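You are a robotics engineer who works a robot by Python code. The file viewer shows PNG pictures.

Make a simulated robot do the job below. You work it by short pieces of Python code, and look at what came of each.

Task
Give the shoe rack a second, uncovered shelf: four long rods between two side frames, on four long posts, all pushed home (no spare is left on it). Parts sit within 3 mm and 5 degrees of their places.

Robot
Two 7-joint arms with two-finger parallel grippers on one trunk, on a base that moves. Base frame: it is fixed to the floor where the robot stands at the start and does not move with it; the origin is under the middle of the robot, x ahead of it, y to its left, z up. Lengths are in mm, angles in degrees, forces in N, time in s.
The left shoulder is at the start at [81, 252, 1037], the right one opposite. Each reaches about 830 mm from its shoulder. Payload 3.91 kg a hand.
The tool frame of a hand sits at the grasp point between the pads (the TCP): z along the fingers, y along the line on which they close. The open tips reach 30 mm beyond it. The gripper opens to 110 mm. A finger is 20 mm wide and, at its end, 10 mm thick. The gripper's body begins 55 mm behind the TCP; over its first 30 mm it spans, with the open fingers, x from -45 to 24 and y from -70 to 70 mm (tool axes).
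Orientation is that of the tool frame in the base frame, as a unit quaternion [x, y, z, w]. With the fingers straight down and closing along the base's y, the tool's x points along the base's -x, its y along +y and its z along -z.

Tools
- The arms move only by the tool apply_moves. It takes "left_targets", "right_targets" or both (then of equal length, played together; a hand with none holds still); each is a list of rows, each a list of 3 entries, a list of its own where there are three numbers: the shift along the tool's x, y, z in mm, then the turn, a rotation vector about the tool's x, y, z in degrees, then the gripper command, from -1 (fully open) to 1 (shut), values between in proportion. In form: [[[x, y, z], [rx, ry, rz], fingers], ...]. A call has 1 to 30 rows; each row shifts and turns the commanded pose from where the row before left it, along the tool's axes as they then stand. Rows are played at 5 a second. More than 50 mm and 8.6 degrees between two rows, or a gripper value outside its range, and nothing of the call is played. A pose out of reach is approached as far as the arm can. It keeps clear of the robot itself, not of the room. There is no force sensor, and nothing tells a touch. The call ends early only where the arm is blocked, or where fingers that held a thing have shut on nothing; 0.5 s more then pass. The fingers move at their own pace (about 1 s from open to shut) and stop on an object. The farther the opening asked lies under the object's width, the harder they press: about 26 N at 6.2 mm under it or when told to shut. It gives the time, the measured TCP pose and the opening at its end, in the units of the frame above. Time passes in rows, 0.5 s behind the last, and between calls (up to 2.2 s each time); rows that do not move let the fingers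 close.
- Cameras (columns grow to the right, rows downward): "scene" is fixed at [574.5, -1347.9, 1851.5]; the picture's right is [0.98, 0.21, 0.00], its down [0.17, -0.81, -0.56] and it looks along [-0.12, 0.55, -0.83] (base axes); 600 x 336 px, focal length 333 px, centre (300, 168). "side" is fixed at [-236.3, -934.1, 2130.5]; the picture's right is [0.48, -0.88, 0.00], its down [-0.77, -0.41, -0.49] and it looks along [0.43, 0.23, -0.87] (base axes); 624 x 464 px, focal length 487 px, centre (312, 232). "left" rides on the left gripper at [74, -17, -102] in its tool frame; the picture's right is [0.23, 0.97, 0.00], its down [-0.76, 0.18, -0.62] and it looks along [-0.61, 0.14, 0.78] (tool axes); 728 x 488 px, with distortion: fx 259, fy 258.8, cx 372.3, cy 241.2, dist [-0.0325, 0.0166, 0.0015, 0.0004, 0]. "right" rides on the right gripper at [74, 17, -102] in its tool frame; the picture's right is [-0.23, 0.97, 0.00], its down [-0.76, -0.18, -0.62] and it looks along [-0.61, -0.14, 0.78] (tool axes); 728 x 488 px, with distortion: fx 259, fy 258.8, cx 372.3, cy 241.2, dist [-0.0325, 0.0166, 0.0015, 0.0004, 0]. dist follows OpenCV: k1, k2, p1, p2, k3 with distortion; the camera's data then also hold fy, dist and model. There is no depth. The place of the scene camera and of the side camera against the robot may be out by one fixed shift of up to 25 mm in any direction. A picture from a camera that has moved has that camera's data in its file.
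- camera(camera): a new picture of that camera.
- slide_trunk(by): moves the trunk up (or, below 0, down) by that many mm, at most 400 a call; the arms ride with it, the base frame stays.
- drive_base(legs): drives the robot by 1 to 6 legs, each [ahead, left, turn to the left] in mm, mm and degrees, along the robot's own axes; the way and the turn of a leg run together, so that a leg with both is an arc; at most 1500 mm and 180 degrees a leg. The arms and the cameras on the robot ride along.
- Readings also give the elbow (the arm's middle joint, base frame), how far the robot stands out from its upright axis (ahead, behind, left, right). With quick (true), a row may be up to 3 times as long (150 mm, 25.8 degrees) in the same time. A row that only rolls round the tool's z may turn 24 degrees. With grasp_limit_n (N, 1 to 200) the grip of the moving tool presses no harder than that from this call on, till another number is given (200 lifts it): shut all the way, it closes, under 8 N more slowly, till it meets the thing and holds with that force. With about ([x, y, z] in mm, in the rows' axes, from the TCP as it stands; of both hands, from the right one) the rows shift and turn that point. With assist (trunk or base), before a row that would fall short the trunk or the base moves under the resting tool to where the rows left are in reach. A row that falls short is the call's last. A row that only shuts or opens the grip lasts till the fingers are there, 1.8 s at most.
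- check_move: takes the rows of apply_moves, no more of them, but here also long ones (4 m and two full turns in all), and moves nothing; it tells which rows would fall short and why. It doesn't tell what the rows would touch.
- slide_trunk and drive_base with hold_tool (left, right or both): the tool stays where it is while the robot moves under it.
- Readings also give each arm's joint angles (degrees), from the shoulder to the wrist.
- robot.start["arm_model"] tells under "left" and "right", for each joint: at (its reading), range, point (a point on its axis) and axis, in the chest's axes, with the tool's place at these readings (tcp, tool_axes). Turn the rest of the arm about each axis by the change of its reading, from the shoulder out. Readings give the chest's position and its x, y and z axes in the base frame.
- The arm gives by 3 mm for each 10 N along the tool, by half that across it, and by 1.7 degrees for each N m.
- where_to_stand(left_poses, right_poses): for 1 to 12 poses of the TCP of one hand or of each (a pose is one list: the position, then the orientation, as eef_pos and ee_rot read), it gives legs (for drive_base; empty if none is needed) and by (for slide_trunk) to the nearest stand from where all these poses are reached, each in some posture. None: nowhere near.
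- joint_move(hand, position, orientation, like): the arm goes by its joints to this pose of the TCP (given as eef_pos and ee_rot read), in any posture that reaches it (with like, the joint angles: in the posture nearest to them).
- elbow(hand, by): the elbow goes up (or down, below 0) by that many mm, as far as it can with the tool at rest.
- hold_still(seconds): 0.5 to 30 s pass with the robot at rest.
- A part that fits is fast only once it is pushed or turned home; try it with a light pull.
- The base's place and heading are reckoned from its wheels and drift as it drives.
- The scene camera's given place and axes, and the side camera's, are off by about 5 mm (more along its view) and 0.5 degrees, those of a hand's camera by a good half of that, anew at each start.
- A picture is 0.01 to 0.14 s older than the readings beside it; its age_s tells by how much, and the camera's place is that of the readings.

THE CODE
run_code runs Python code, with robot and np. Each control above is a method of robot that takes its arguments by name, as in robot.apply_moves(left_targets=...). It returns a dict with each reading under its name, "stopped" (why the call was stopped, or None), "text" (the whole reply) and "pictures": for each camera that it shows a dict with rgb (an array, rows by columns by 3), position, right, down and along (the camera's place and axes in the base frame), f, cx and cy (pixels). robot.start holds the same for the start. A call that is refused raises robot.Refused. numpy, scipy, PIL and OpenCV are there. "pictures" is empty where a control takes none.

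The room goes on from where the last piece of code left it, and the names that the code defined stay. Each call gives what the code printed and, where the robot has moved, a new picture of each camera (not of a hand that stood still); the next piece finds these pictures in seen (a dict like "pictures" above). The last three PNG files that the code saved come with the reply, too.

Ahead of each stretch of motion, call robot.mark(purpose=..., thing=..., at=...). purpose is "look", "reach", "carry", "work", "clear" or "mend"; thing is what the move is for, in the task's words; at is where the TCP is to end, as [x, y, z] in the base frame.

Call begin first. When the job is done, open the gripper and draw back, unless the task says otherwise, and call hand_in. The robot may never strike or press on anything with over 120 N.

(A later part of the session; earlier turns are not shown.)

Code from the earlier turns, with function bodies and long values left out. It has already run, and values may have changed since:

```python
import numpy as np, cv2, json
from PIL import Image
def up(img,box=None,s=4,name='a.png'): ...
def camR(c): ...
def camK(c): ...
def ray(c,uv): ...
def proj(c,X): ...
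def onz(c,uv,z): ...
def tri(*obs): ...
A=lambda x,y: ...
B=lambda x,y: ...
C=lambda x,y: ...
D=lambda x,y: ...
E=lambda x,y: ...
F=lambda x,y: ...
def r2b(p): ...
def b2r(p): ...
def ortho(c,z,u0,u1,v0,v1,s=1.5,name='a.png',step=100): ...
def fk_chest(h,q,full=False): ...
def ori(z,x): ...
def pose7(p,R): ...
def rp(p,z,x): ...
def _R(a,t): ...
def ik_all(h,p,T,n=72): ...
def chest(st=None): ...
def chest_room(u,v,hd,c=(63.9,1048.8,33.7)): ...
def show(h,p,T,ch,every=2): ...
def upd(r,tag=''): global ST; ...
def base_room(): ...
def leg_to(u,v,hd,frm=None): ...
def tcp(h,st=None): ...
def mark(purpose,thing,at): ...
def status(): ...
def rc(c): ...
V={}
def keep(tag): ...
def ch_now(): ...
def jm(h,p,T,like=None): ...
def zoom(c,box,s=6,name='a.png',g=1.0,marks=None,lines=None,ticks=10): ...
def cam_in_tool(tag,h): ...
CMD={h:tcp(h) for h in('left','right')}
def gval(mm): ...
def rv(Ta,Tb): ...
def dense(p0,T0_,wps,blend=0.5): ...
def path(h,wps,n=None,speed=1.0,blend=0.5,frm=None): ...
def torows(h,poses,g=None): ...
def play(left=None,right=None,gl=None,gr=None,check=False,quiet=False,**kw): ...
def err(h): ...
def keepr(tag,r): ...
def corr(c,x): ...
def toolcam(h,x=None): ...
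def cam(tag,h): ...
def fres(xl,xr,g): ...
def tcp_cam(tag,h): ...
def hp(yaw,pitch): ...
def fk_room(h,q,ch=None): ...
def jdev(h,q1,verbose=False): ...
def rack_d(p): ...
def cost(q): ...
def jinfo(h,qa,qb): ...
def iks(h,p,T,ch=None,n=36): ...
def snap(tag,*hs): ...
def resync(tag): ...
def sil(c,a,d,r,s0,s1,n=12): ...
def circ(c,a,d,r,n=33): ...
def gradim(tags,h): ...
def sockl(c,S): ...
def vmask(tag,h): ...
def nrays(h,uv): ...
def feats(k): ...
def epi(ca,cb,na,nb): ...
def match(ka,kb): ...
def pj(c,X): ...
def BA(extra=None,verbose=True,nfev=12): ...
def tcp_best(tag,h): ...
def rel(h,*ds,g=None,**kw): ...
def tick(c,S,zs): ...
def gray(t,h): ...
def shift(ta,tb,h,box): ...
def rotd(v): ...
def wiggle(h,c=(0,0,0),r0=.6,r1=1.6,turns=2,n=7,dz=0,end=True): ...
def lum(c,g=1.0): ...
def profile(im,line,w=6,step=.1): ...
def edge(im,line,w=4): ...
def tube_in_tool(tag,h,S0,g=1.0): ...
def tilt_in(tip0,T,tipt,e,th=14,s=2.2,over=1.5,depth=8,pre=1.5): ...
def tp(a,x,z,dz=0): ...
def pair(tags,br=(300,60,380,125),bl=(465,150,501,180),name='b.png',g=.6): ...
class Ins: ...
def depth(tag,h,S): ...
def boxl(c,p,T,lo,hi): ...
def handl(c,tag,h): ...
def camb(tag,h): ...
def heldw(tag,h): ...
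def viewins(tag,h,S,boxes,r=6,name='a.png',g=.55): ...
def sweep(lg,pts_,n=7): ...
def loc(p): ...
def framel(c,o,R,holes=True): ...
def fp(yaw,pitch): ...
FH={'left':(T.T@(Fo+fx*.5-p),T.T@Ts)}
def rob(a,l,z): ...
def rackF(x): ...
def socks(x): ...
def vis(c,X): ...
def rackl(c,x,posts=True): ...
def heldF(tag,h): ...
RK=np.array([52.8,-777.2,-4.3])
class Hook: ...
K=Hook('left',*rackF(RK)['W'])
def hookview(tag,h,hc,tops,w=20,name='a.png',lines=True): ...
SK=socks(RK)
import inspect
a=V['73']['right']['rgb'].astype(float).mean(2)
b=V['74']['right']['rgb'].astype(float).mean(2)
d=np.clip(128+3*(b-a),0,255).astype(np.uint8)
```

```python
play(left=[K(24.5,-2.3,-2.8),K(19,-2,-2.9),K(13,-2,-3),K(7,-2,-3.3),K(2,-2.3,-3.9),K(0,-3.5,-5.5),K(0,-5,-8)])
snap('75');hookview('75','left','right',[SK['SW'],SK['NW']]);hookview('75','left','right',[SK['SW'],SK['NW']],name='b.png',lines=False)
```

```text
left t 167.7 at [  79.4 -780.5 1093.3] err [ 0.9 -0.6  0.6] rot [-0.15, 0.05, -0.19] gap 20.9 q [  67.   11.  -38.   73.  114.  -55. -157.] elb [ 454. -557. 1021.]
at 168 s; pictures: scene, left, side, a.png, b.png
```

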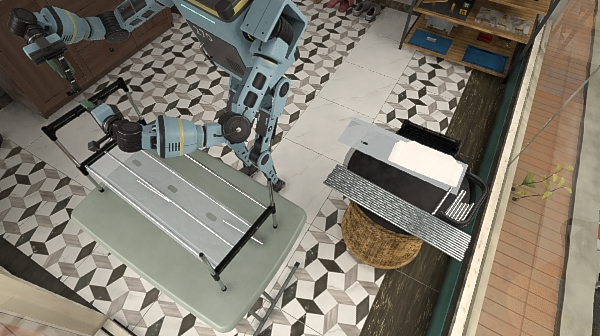

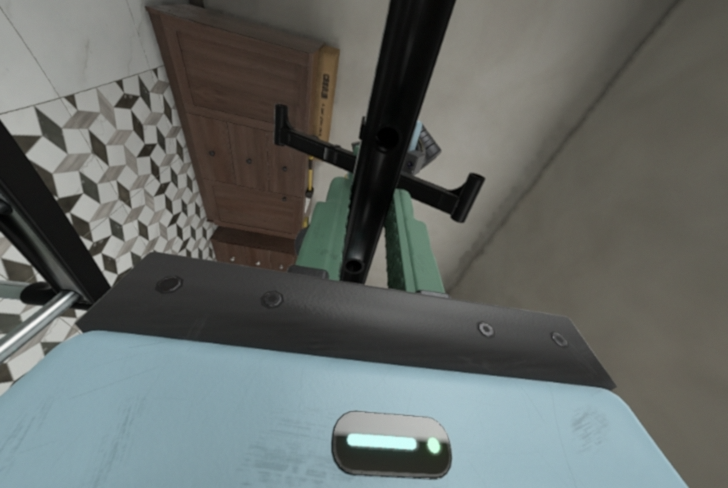

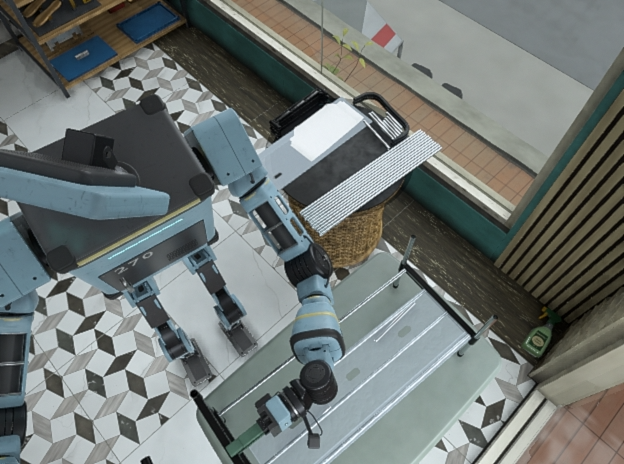

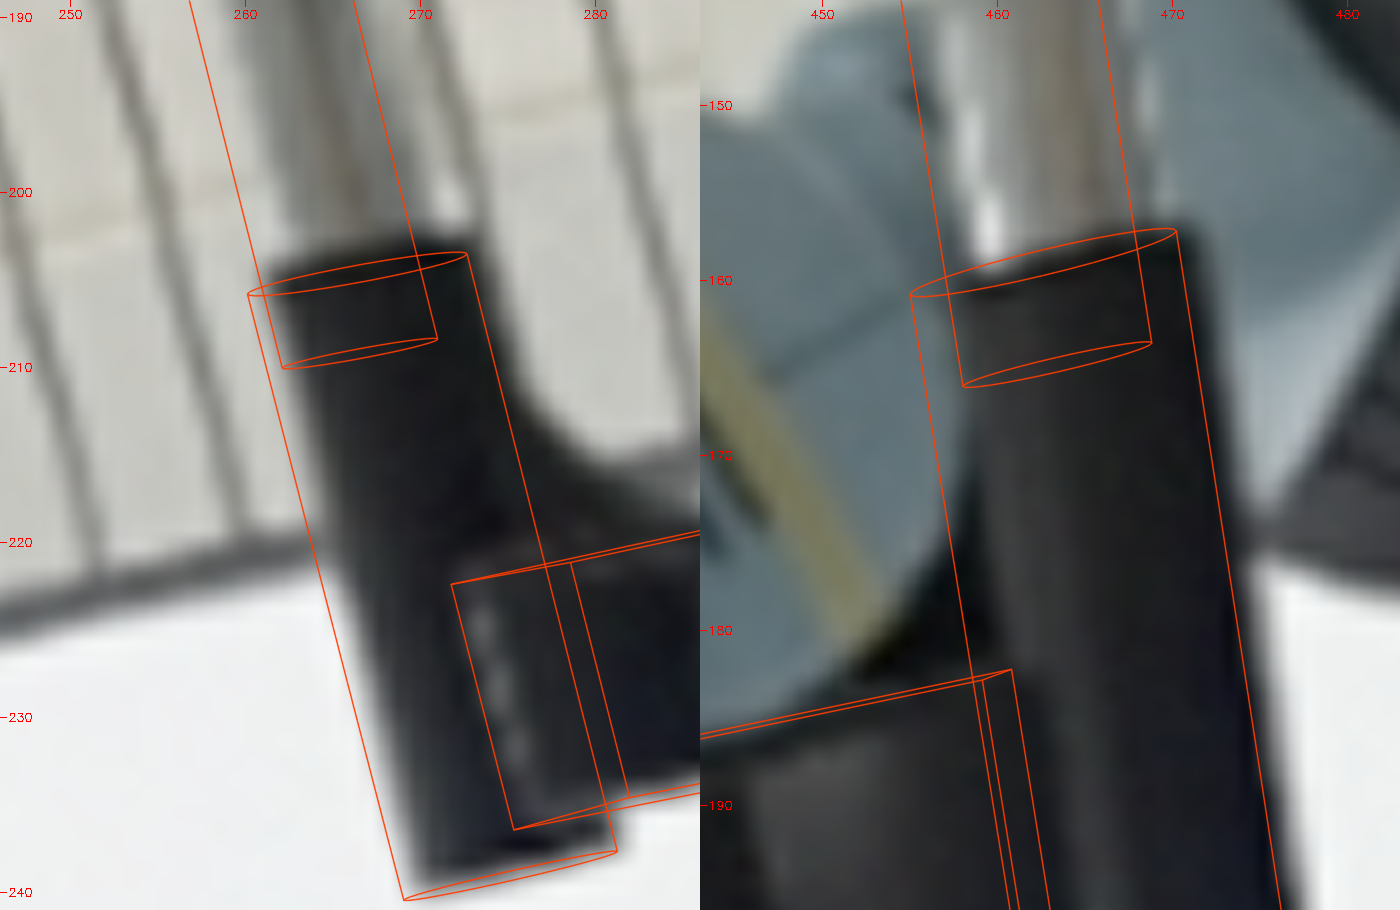

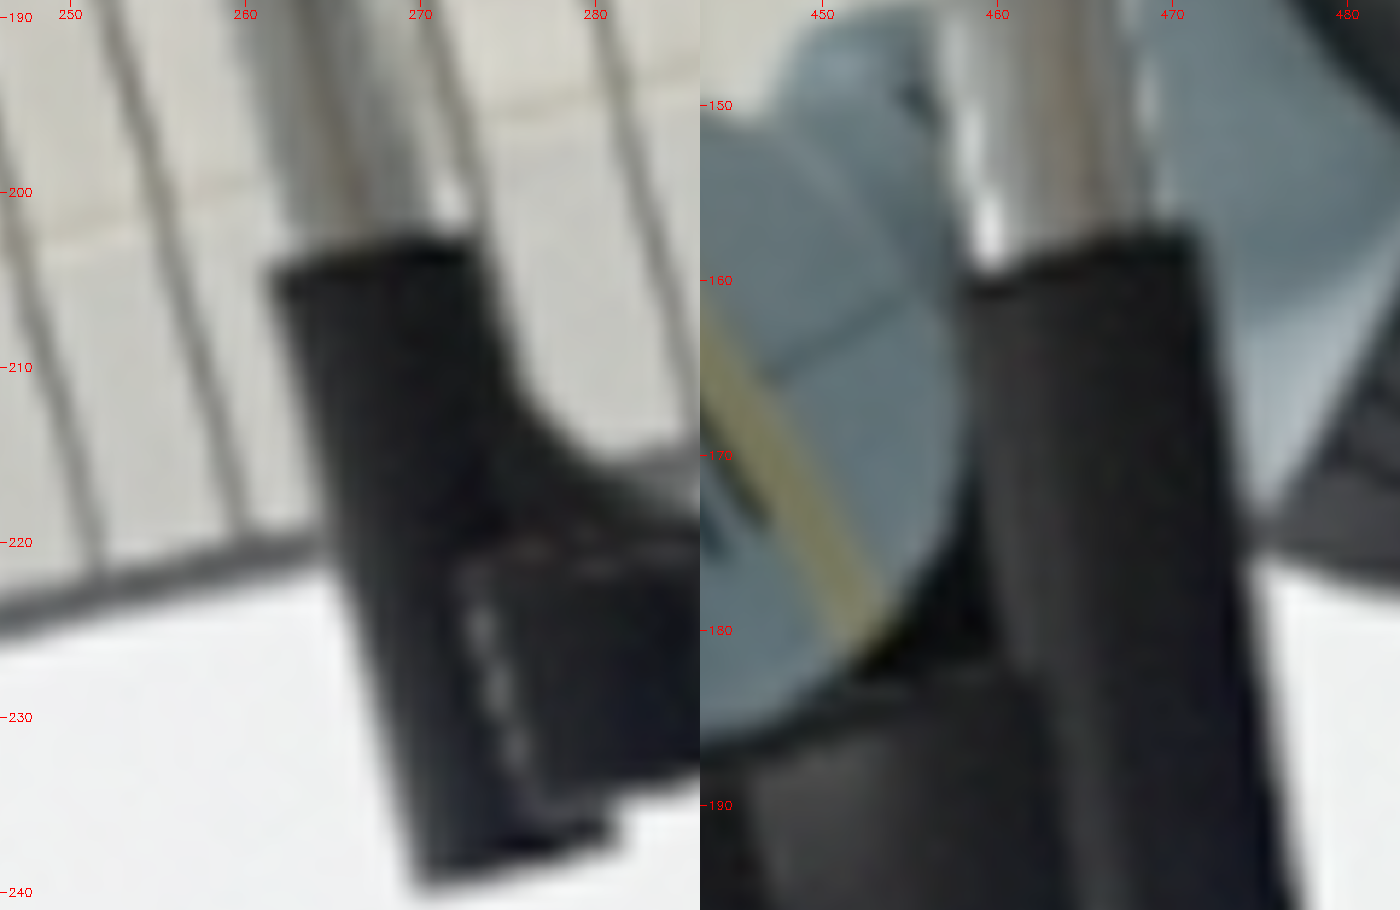

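```python
play(left=[K(0,-6.5,-12),K(0,-7,-17),K(0,-7,-22),K(0,-7,-25),K(0,-7,-27)])
snap('76');hookview('76','left','right',[SK['SW'],SK['NW']],w=26);print(heldF('76','left')[0], CMD['left'][0])
```

```text
left t 169.1 at [  77.1 -778.7 1074.8] err [0.6 1.  1.1] rot [-0.24, 0.21, -0.23] gap 20.9 q [  66.   11.  -39.   71.  115.  -55. -161.] elb [ 454. -553. 1012.]
[  52.5 -776.4 1074.9] [  76.5 -779.7 1073.7]
at 169 s; pictures: scene, left, side, a.png
```

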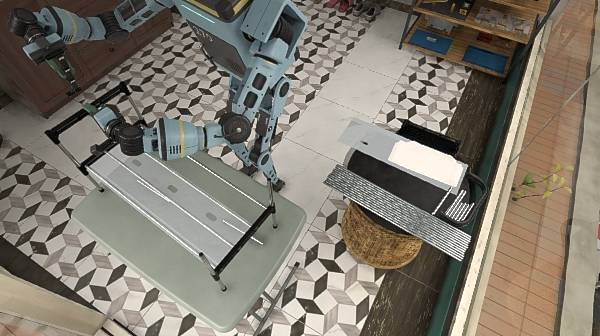

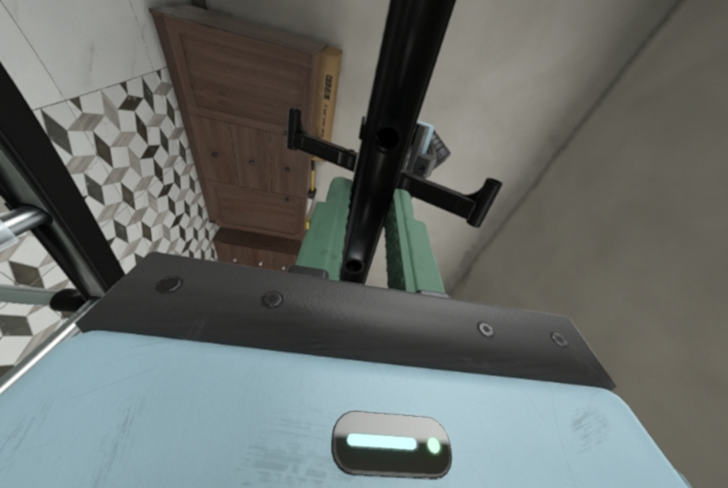

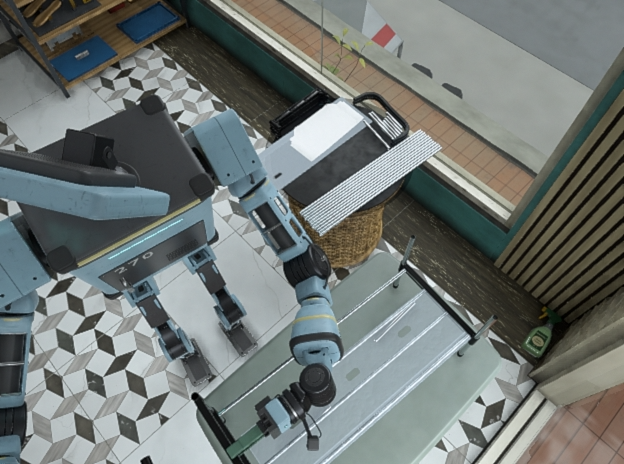

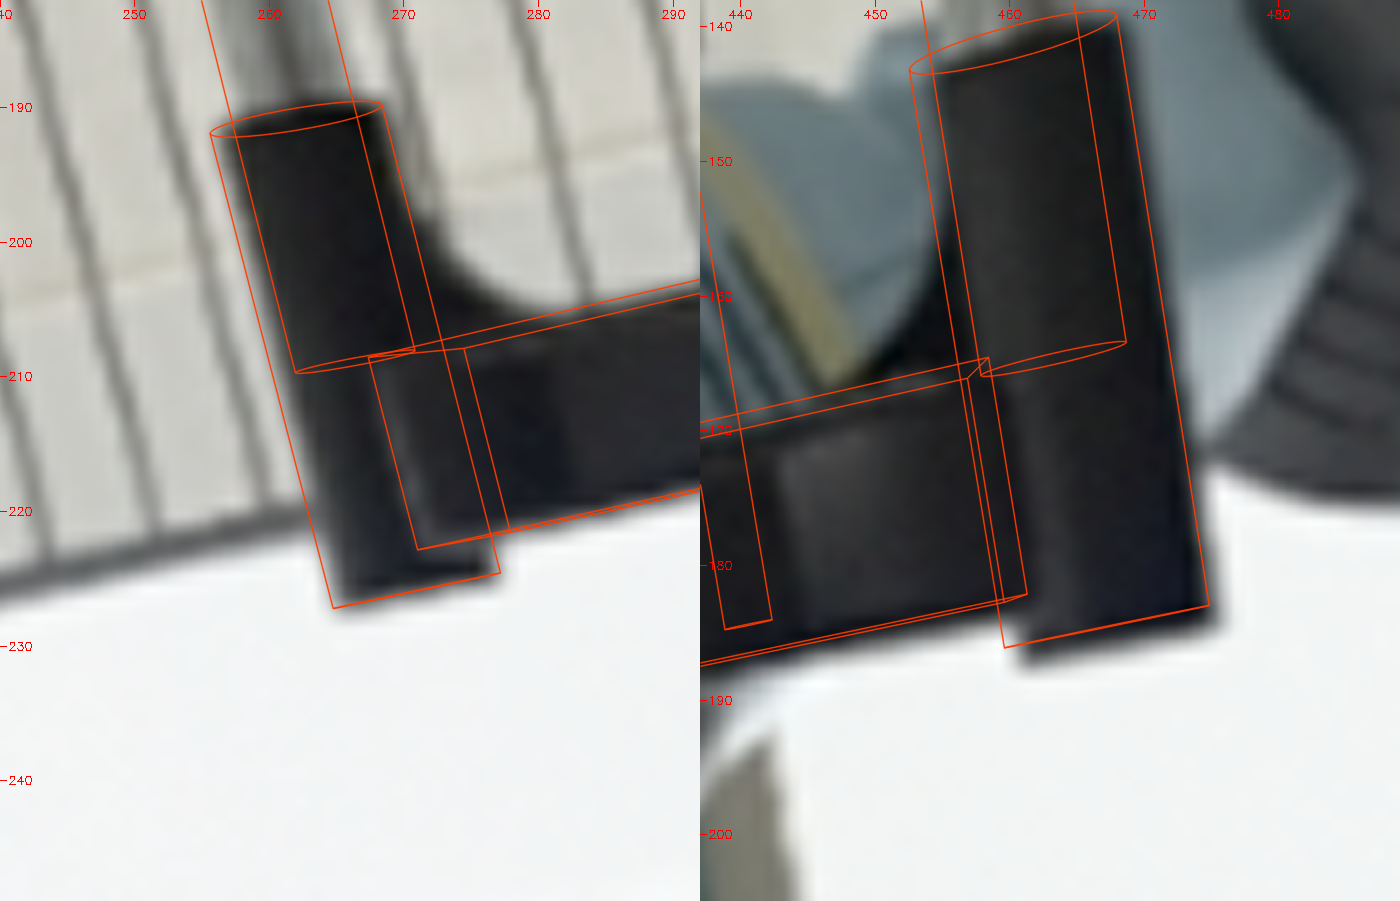

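```python
play(left=[K(0,-7,-29.5),K(0,-7,-32),K(0,-7,-32)])
snap('77');hookview('77','left','right',[SK['SW'],SK['NW']],w=26);print(heldF('77','left')[0], CMD['left'][0])
for nm,b in(('SW tube',(254,186,290,230)),('NW tube',(455,176,482,192)),('low SW',(226,70,280,105)),('low NW',(380,0,455,60)),('bg',(100,150,220,240))): print(nm,shift('76','77','right',b))
```

```text
left t 169.8 at [  77.8 -779.3 1073.5] err [1.3 0.4 4.8] rot [-0.11, 0.81, -0.12] gap 20.9 q [  66.   10.  -38.   71.  115.  -56. -161.] elb [ 448. -552. 1012.]
[  53.2 -775.2 1074. ] [  76.5 -779.7 1068.7]
SW tube [0.05, 0.28]
NW tube [0.02, 0.19]
low SW [-0.64, 0.22]
low NW [-0.17, -0.2]
bg [0.16, 0.22]
at 170 s; pictures: scene, side, a.png
```

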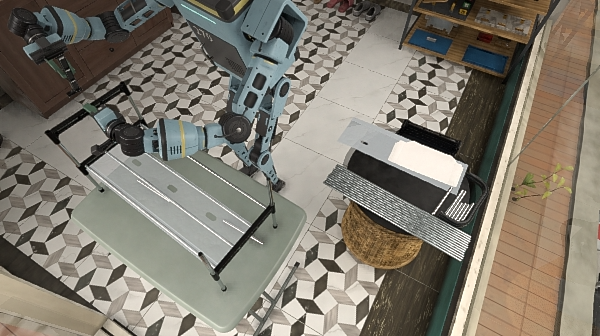

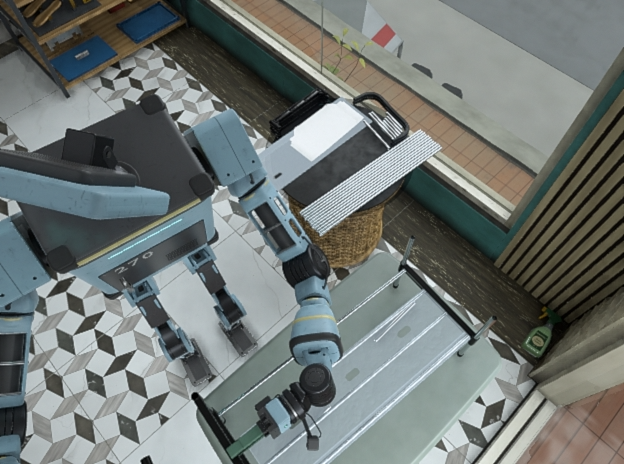

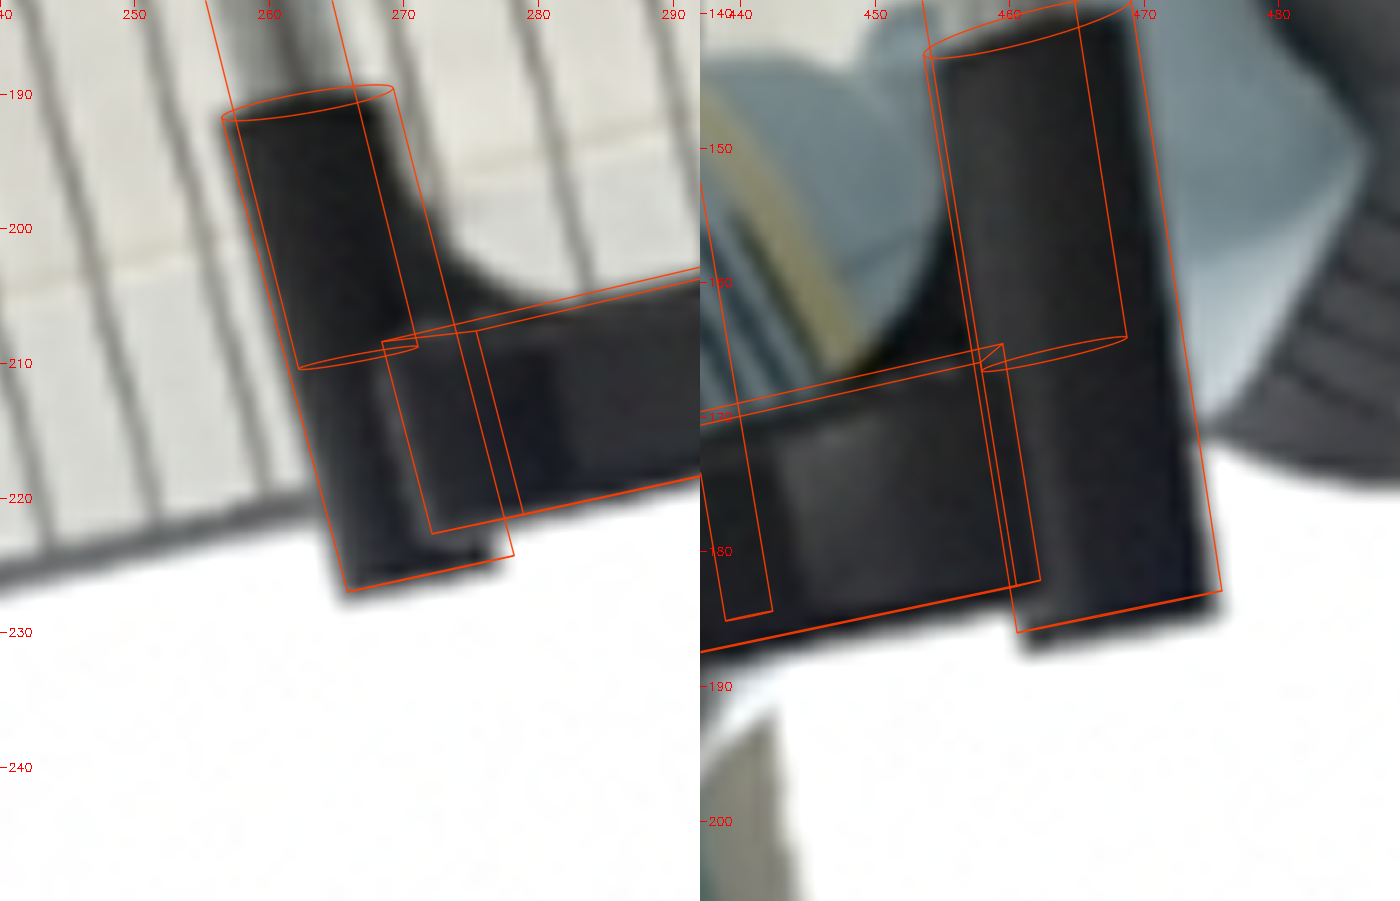

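```python
play(left=[K(0,-7,-27),K(0,-7,-23),K(0,-7,-20.5)])
snap('78');hookview('78','left','right',[SK['SW'],SK['NW']],w=26);print(heldF('78','left')[0], CMD['left'][0])
BX=(('SW tube',(254,186,290,230)),('NW tube',(455,176,482,192)),('low SW',(226,70,280,105)),('low NW',(380,0,455,60)),('bg',(100,150,220,240)))
for nm,b in BX: print(nm,shift('76','78','right',b))
```

```text
left t 170.8 at [  77.3 -779.6 1079.9] err [ 0.7  0.2 -0.3] rot [-0.02, -0.05, -0.05] gap 20.9 q [  67.   11.  -39.   72.  114.  -55. -159.] elb [ 450. -553. 1015.]
[  53.  -776.2 1079.9] [  76.5 -779.7 1080.2]
SW tube [1.16, 3.3]
NW tube [0.97, 4.79]
low SW [0.23, -0.1]
low NW [0.07, -0.03]
bg [-0.0, -0.12]
at 171 s; pictures: scene, left, side, a.png
```

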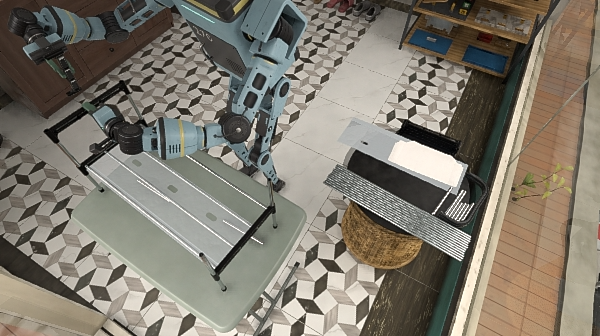

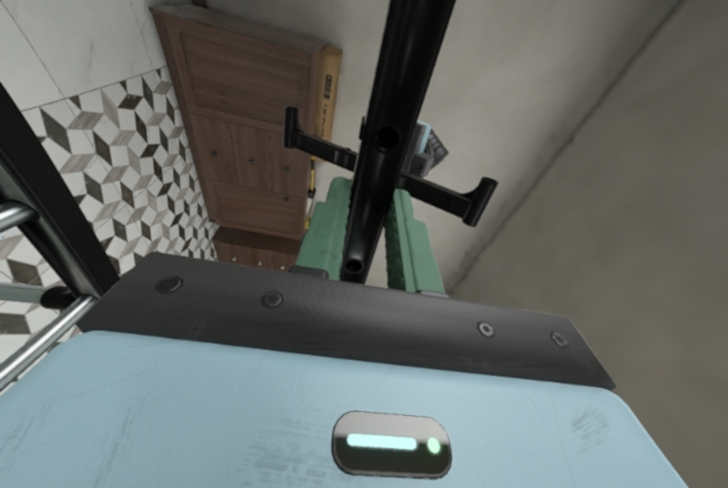

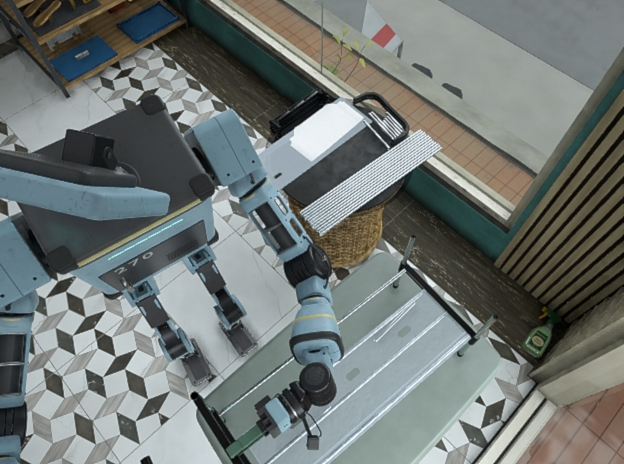

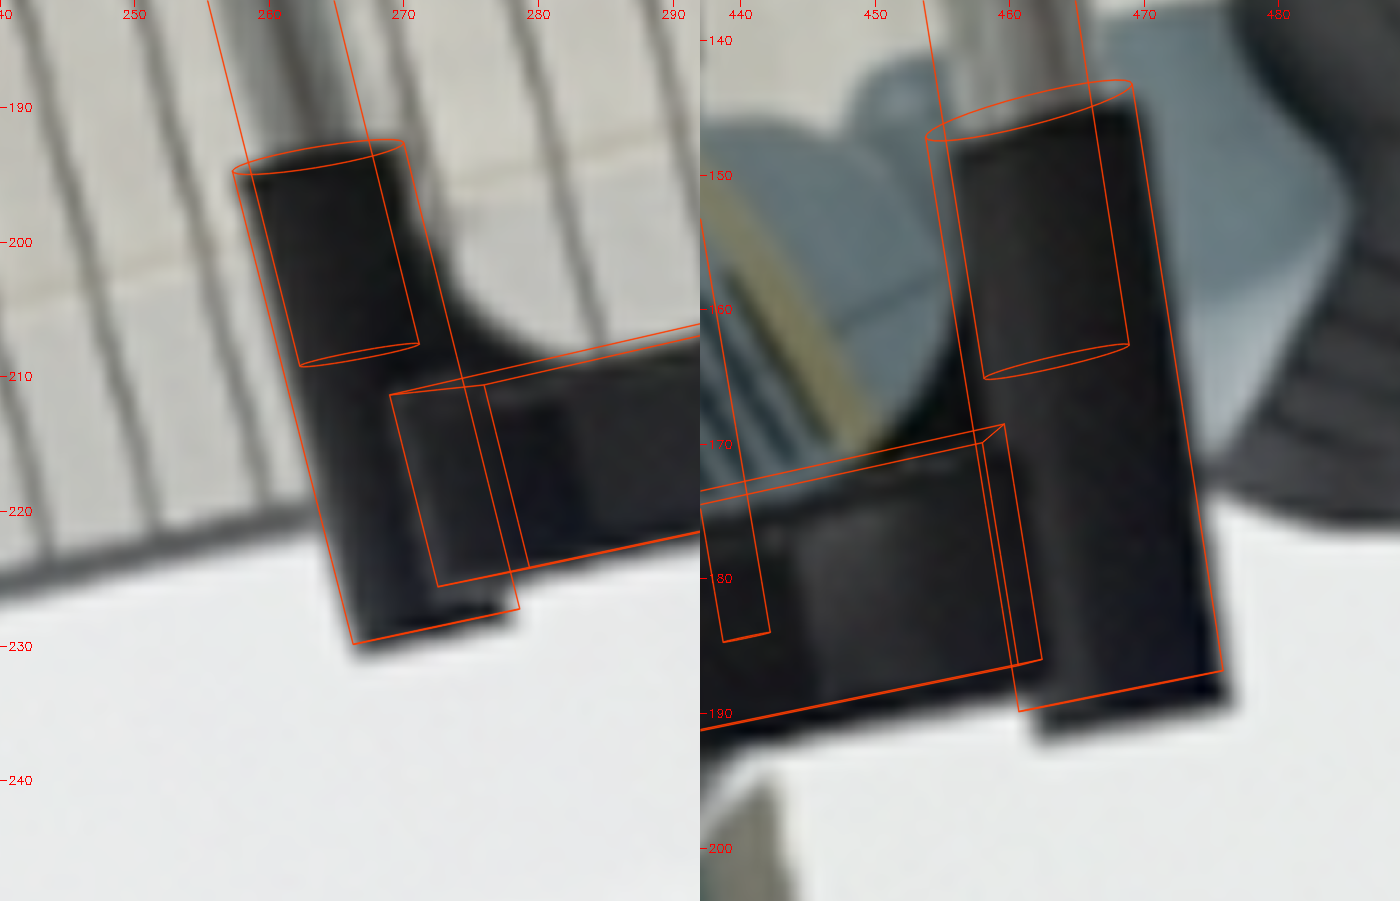

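```python
def leanP(K,d,dz=0,ang=None):
    "frame pose leaned outward by d mm at the rod line"
    a=np.degrees(d/170.) if ang is None else ang
    R=K.dR@K.R@_R(0,np.radians(a));o=np.array([K.o[0],K.o[1],ZH])+K.off*[1,1,0]+K.R[:,2]*d+[0,0,dz];T=R@FH[K.h][1].T
    return (o-T@FH[K.h][0],T)
ZH=1074.8
play(left=[leanP(K,0.5,-1),leanP(K,0.5,-3),leanP(K,3,-.5),leanP(K,6,0),leanP(K,8,0)])
snap('79');print(heldF('79','left')[0], CMD['left'][0])
for nm,b in BX: print(nm,shift('78','79','right',b))
c=camb('79','right');ax=rackF(RK)['ax']
for nm,P in(('SW top',SK['SW']+[0,0,160]),('NW top',SK['NW']+[0,0,170]),('SW',SK['SW']+[0,20,-20]),('NW',SK['NW']+[0,-20,-20])): print(nm,'px per mm outward',pj(c,P-ax)[0]-pj(c,P)[0])
```

```text
left t 172.2 at [  68.8 -777.9 1076.9] err [-0.2  1.3  0.5] rot [0.06, 0.24, -0.02] gap 20.9 q [  68.   11.  -40.   71.  112.  -55. -157.] elb [ 449. -560. 1023.]
[  44.7 -775.4 1075.6] [  69.  -779.2 1076.4]
SW tube [-4.44, -2.61]
NW tube [0.59, -3.88]
low SW [-0.5, 0.22]
low NW [-0.06, -0.04]
bg [0.11, 0.24]
SW top px per mm outward [-0.4  0.1]
NW top px per mm outward [ 0.1 -0. ]
SW px per mm outward [-0.5 -0.3]
NW px per mm outward [-0.  -0.6]
at 172 s; pictures: scene, left, side
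```

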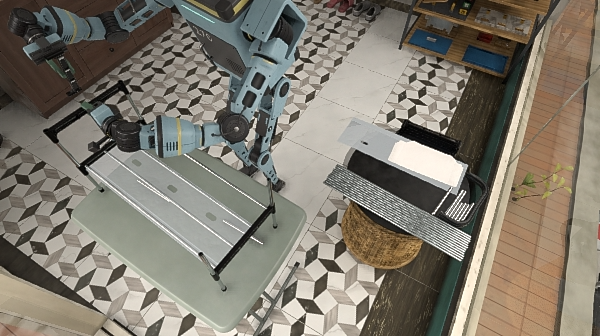

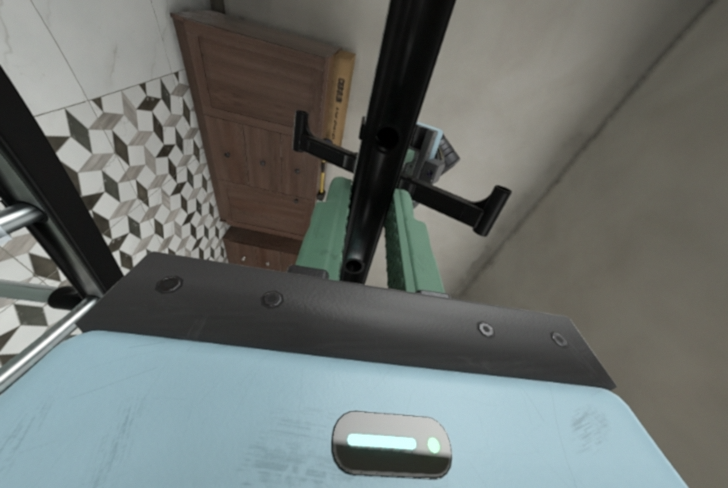

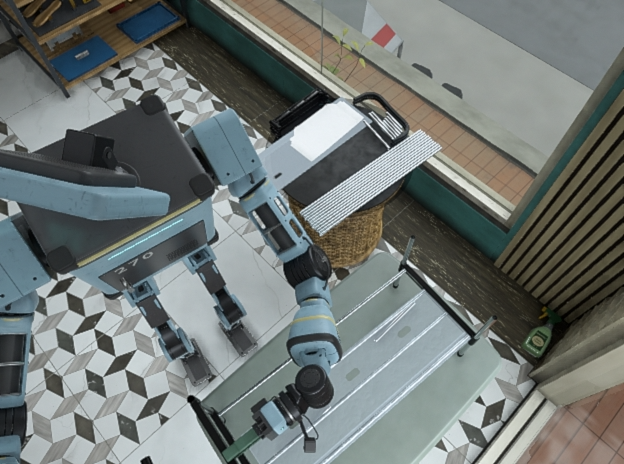

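```python
play(left=[leanP(K,9.5,0),leanP(K,11,0)])
snap('80');print(heldF('80','left')[0], CMD['left'][0])
for nm,b in BX: print(nm,shift('79','80','right',b),shift('78','80','right',b))
def diffim(ta,tb,h,box,s=4,name='a.png',k=3):
    a=V[ta][h]['rgb'].astype(float).mean(2);b=V[tb][h]['rgb'].astype(float).mean(2);b*=a.mean()/b.mean()
    d=np.clip(128+k*(b-a),0,255).astype(np.uint8);return zoom(np.dstack([d]*3),box,s,name)
diffim('79','80','right',(200,0,520,260));
```

```text
left t 172.8 at [  66.8 -777.5 1076.4] err [ 0.8  1.5 -0.5] rot [-0.03, 0.18, -0.02] gap 20.9 q [  68.   11.  -41.   72.  112.  -55. -156.] elb [ 449. -563. 1023.]
[  42.4 -774.9 1075.3] [  66.  -778.9 1076.9]
SW tube [-0.32, 0.24] [-4.78, -2.36]
NW tube [0.4, 0.39] [1.02, -3.65]
low SW [-0.11, -0.05] [-0.59, 0.19]
low NW [0.01, -0.0] [-0.04, -0.03]
bg [0.01, -0.01] [0.11, 0.22]
at 173 s; pictures: scene, side, a.png
```

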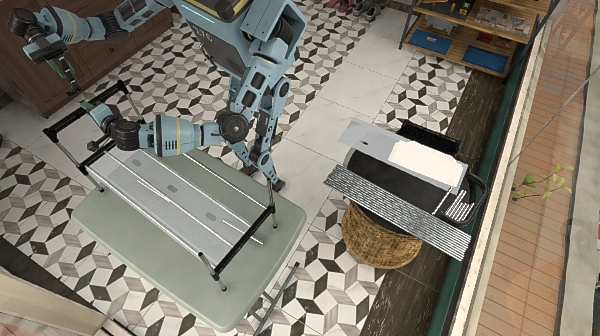

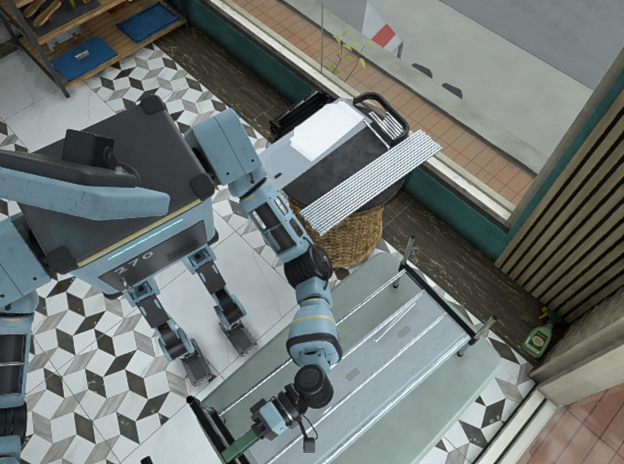

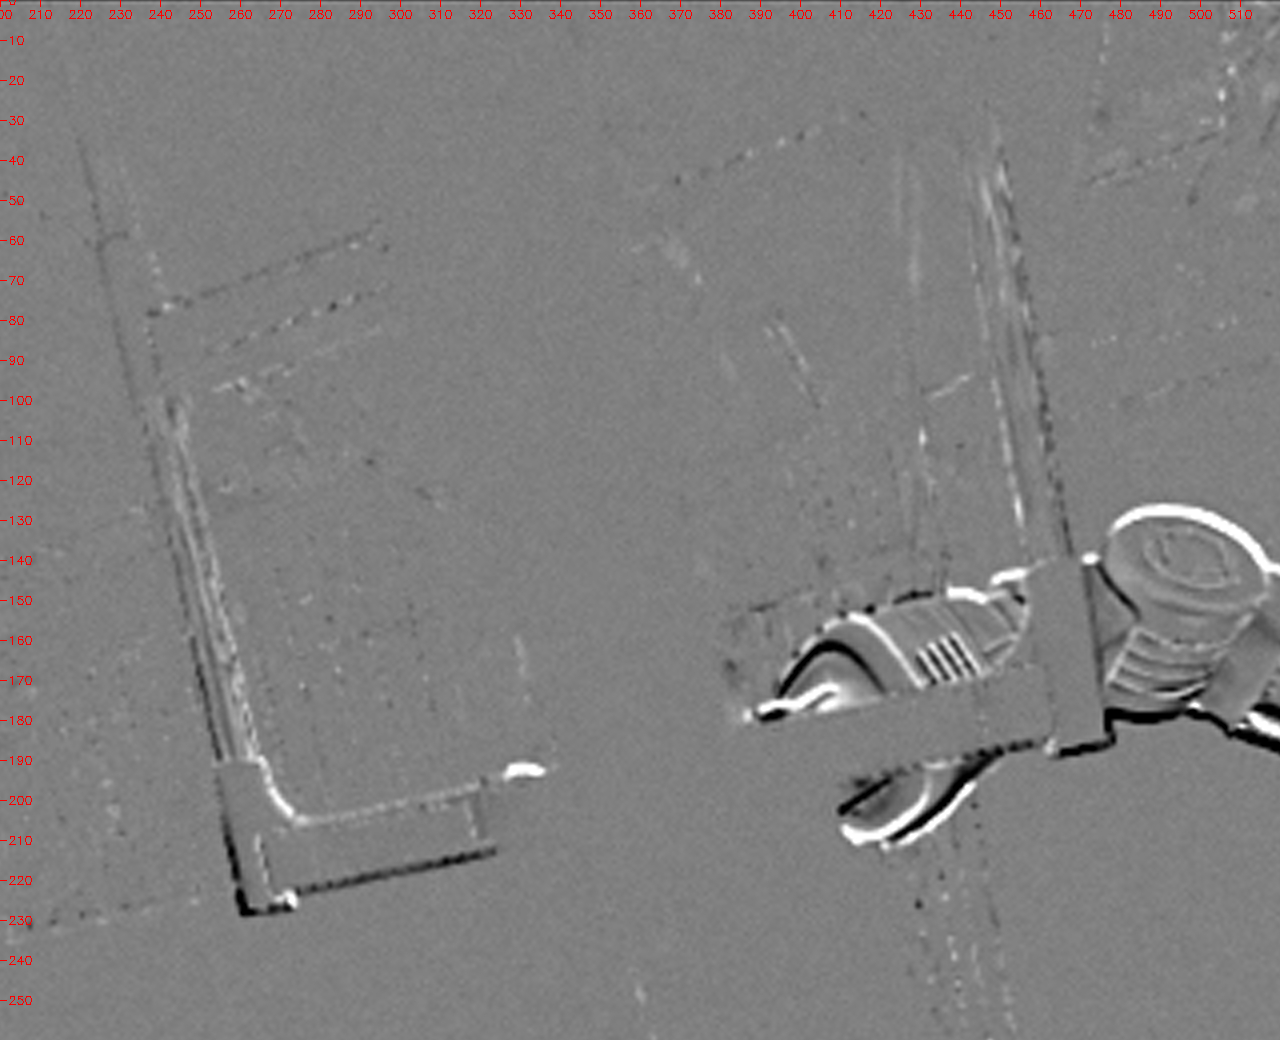

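```python
import time
p,T=CMD['left'];p2=p-T[:,2]*110+[0,0,25];T2=fp(175.7,15)
mark('clear','west side frame',p2)
ps=[(p,T)]+path('left',[(p-T[:,2]*45,T),(p2,T2)],speed=.7)
play(left=ps,gl=gval(45))
snap('81')
for nm,b in BX: print(nm,shift('80','81','right',b),shift('76','81','right',b))
diffim('80','81','right',(200,0,520,260));
```

```text
left t 174.8 at [ 174.8 -786.1 1109.6] err [-0.6  1.5  0.5] rot [0.01, -0.2, 0.08] gap 45.1 q [  73.   26.  -41.   82.  111.  -64. -145.] elb [ 536. -569. 1060.]
SW tube [4.18, -0.55] [0.41, 0.43]
NW tube [-4.38, -0.55] [-2.51, 0.28]
low SW [0.59, 0.6] [0.22, 0.68]
low NW [-0.17, 0.83] [-0.14, 0.76]
bg [0.05, 0.15] [0.14, 0.27]
at 175 s; pictures: scene, left, side, a.png
```

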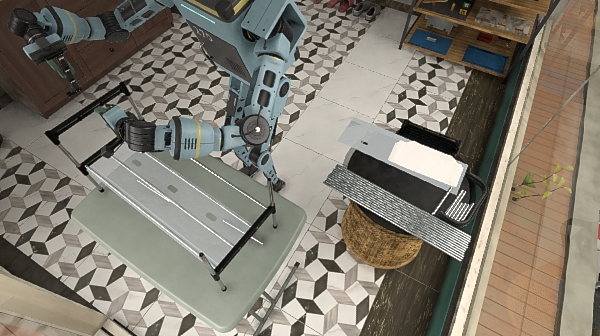

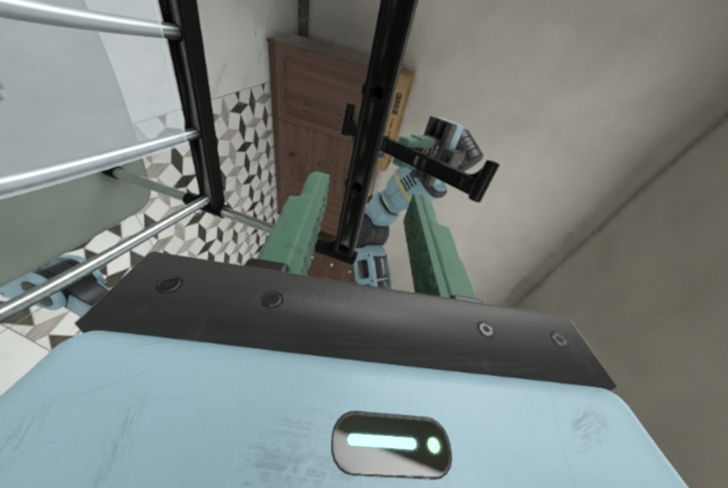

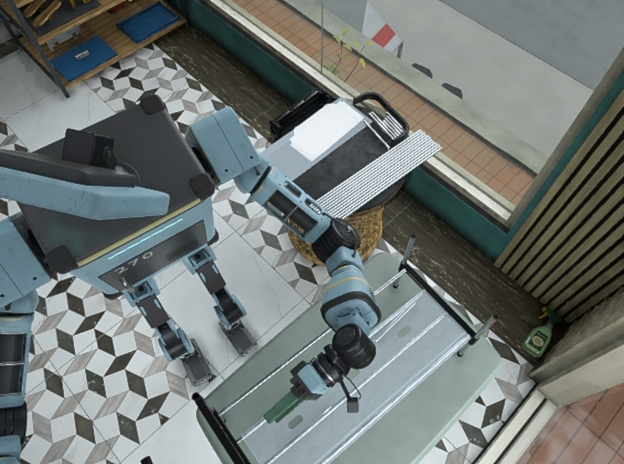

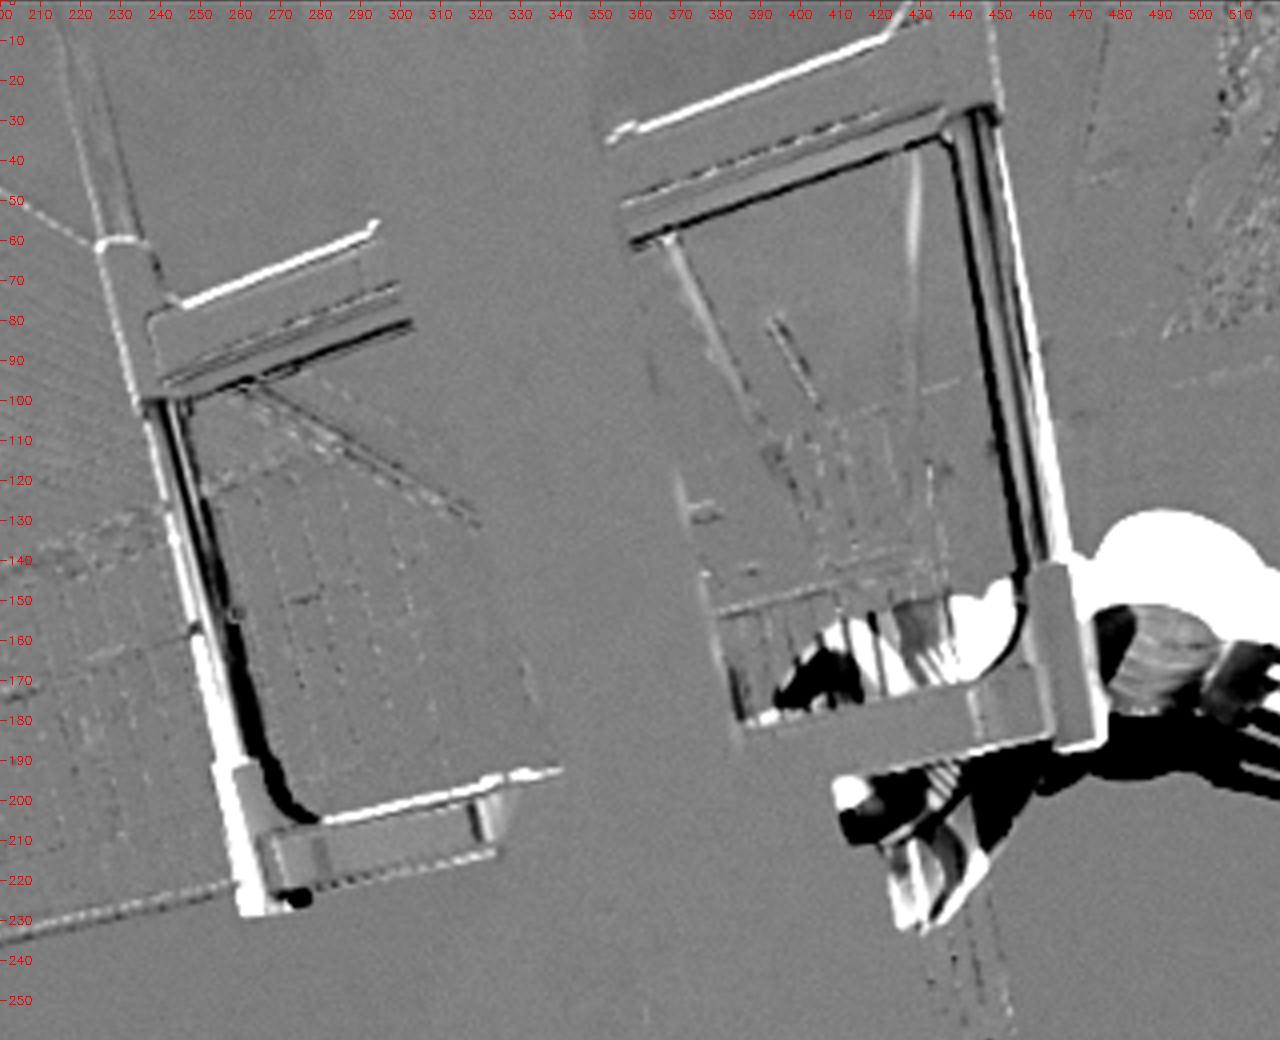

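```python
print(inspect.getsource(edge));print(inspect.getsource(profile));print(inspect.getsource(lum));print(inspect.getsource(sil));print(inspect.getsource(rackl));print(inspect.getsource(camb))
oW,RW=rackF(RK)['W'];o=np.array([oW[0],oW[1],1075.6])
cl=camb('81','left');cr=camb('81','right')
zoom(cl,(160,0,460,280),4,'a.png',.5,lines=framel(cl,o,RW)+rackl(cl,RK))
zoom(cr,(200,0,520,260),4,'b.png',.6,lines=framel(cr,o,RW,holes=False)+rackl(cr,RK))
zoom(cl,(300,60,420,275),6,'c.png',.4);
```

```text
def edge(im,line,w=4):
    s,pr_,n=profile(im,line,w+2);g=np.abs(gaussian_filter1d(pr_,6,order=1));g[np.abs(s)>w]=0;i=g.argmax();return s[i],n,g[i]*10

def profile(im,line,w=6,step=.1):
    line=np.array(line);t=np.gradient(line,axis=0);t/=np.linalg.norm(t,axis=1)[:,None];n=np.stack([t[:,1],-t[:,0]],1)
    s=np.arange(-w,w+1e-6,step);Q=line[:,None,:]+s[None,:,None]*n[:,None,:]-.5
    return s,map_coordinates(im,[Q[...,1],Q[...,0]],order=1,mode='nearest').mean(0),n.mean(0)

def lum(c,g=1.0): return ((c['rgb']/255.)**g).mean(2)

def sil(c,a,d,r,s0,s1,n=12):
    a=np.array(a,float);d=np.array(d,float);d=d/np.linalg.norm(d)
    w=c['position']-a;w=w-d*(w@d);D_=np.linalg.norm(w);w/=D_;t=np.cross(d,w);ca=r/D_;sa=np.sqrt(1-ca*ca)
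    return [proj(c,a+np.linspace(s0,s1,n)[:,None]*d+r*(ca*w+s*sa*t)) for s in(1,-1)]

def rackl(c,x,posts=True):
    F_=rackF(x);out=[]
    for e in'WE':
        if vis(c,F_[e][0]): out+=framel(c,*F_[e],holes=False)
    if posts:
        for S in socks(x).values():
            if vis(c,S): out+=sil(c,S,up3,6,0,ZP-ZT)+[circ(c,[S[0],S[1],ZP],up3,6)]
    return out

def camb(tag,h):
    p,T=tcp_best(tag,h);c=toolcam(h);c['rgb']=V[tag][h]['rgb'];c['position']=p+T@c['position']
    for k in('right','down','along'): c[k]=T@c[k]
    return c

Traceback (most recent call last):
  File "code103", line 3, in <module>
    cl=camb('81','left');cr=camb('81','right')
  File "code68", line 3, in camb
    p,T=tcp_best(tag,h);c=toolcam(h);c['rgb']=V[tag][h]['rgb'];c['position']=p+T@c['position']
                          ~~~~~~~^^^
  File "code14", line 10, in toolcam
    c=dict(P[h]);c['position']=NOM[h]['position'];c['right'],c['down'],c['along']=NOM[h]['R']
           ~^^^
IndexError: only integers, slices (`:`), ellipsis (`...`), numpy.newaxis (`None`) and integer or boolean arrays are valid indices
at 175 s; pictures: none, as the robot has not moved
```

```python
_PCAM={h:dict(V['81'][h]) for h in('left','right')}
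src=inspect.getsource(toolcam).replace('P[h]','_PCAM[h]');exec(src)
P=robot.start['pictures']
print({k:v for k,v in _PCAM['left'].items() if k!='rgb'});print({k:v for k,v in P['left'].items() if k!='rgb'})
oW,RW=rackF(RK)['W'];o=np.array([oW[0],oW[1],1075.6])
cl=camb('81','left');cr=camb('81','right')
zoom(cl,(160,0,460,280),4,'a.png',.5,lines=framel(cl,o,RW)+rackl(cl,RK))
zoom(cr,(200,0,520,260),4,'b.png',.6,lines=framel(cr,o,RW,holes=False)+rackl(cr,RK))
zoom(cl,(300,60,420,275),6,'c.png',.4);
```

```text
{'position': array([ 272.2, -866.8, 1121.1]), 'right': array([-0.3, -0.2,  0.9]), 'down': array([0.6, 0.7, 0.3]), 'along': array([-0.7,  0.7, -0.1]), 'f': 259.0, 'cx': 372.3, 'cy': 241.2, 'fy': 258.8, 'dist': array([-0.,  0.,  0.,  0.,  0.]), 'model': 'radial', 'age_s': 0.028}
{'position': array([ 359.1,  -30.5, 1263.7]), 'right': array([-0.2,  1. ,  0. ]), 'down': array([0.8, 0.2, 0.6]), 'along': array([ 0.6,  0.1, -0.8]), 'f': 259.0, 'cx': 372.3, 'cy': 241.2, 'fy': 258.8, 'dist': array([-0.,  0.,  0.,  0.,  0.]), 'model': 'radial', 'age_s': 0.022}
at 175 s; pictures: a.png, b.png, c.png
```

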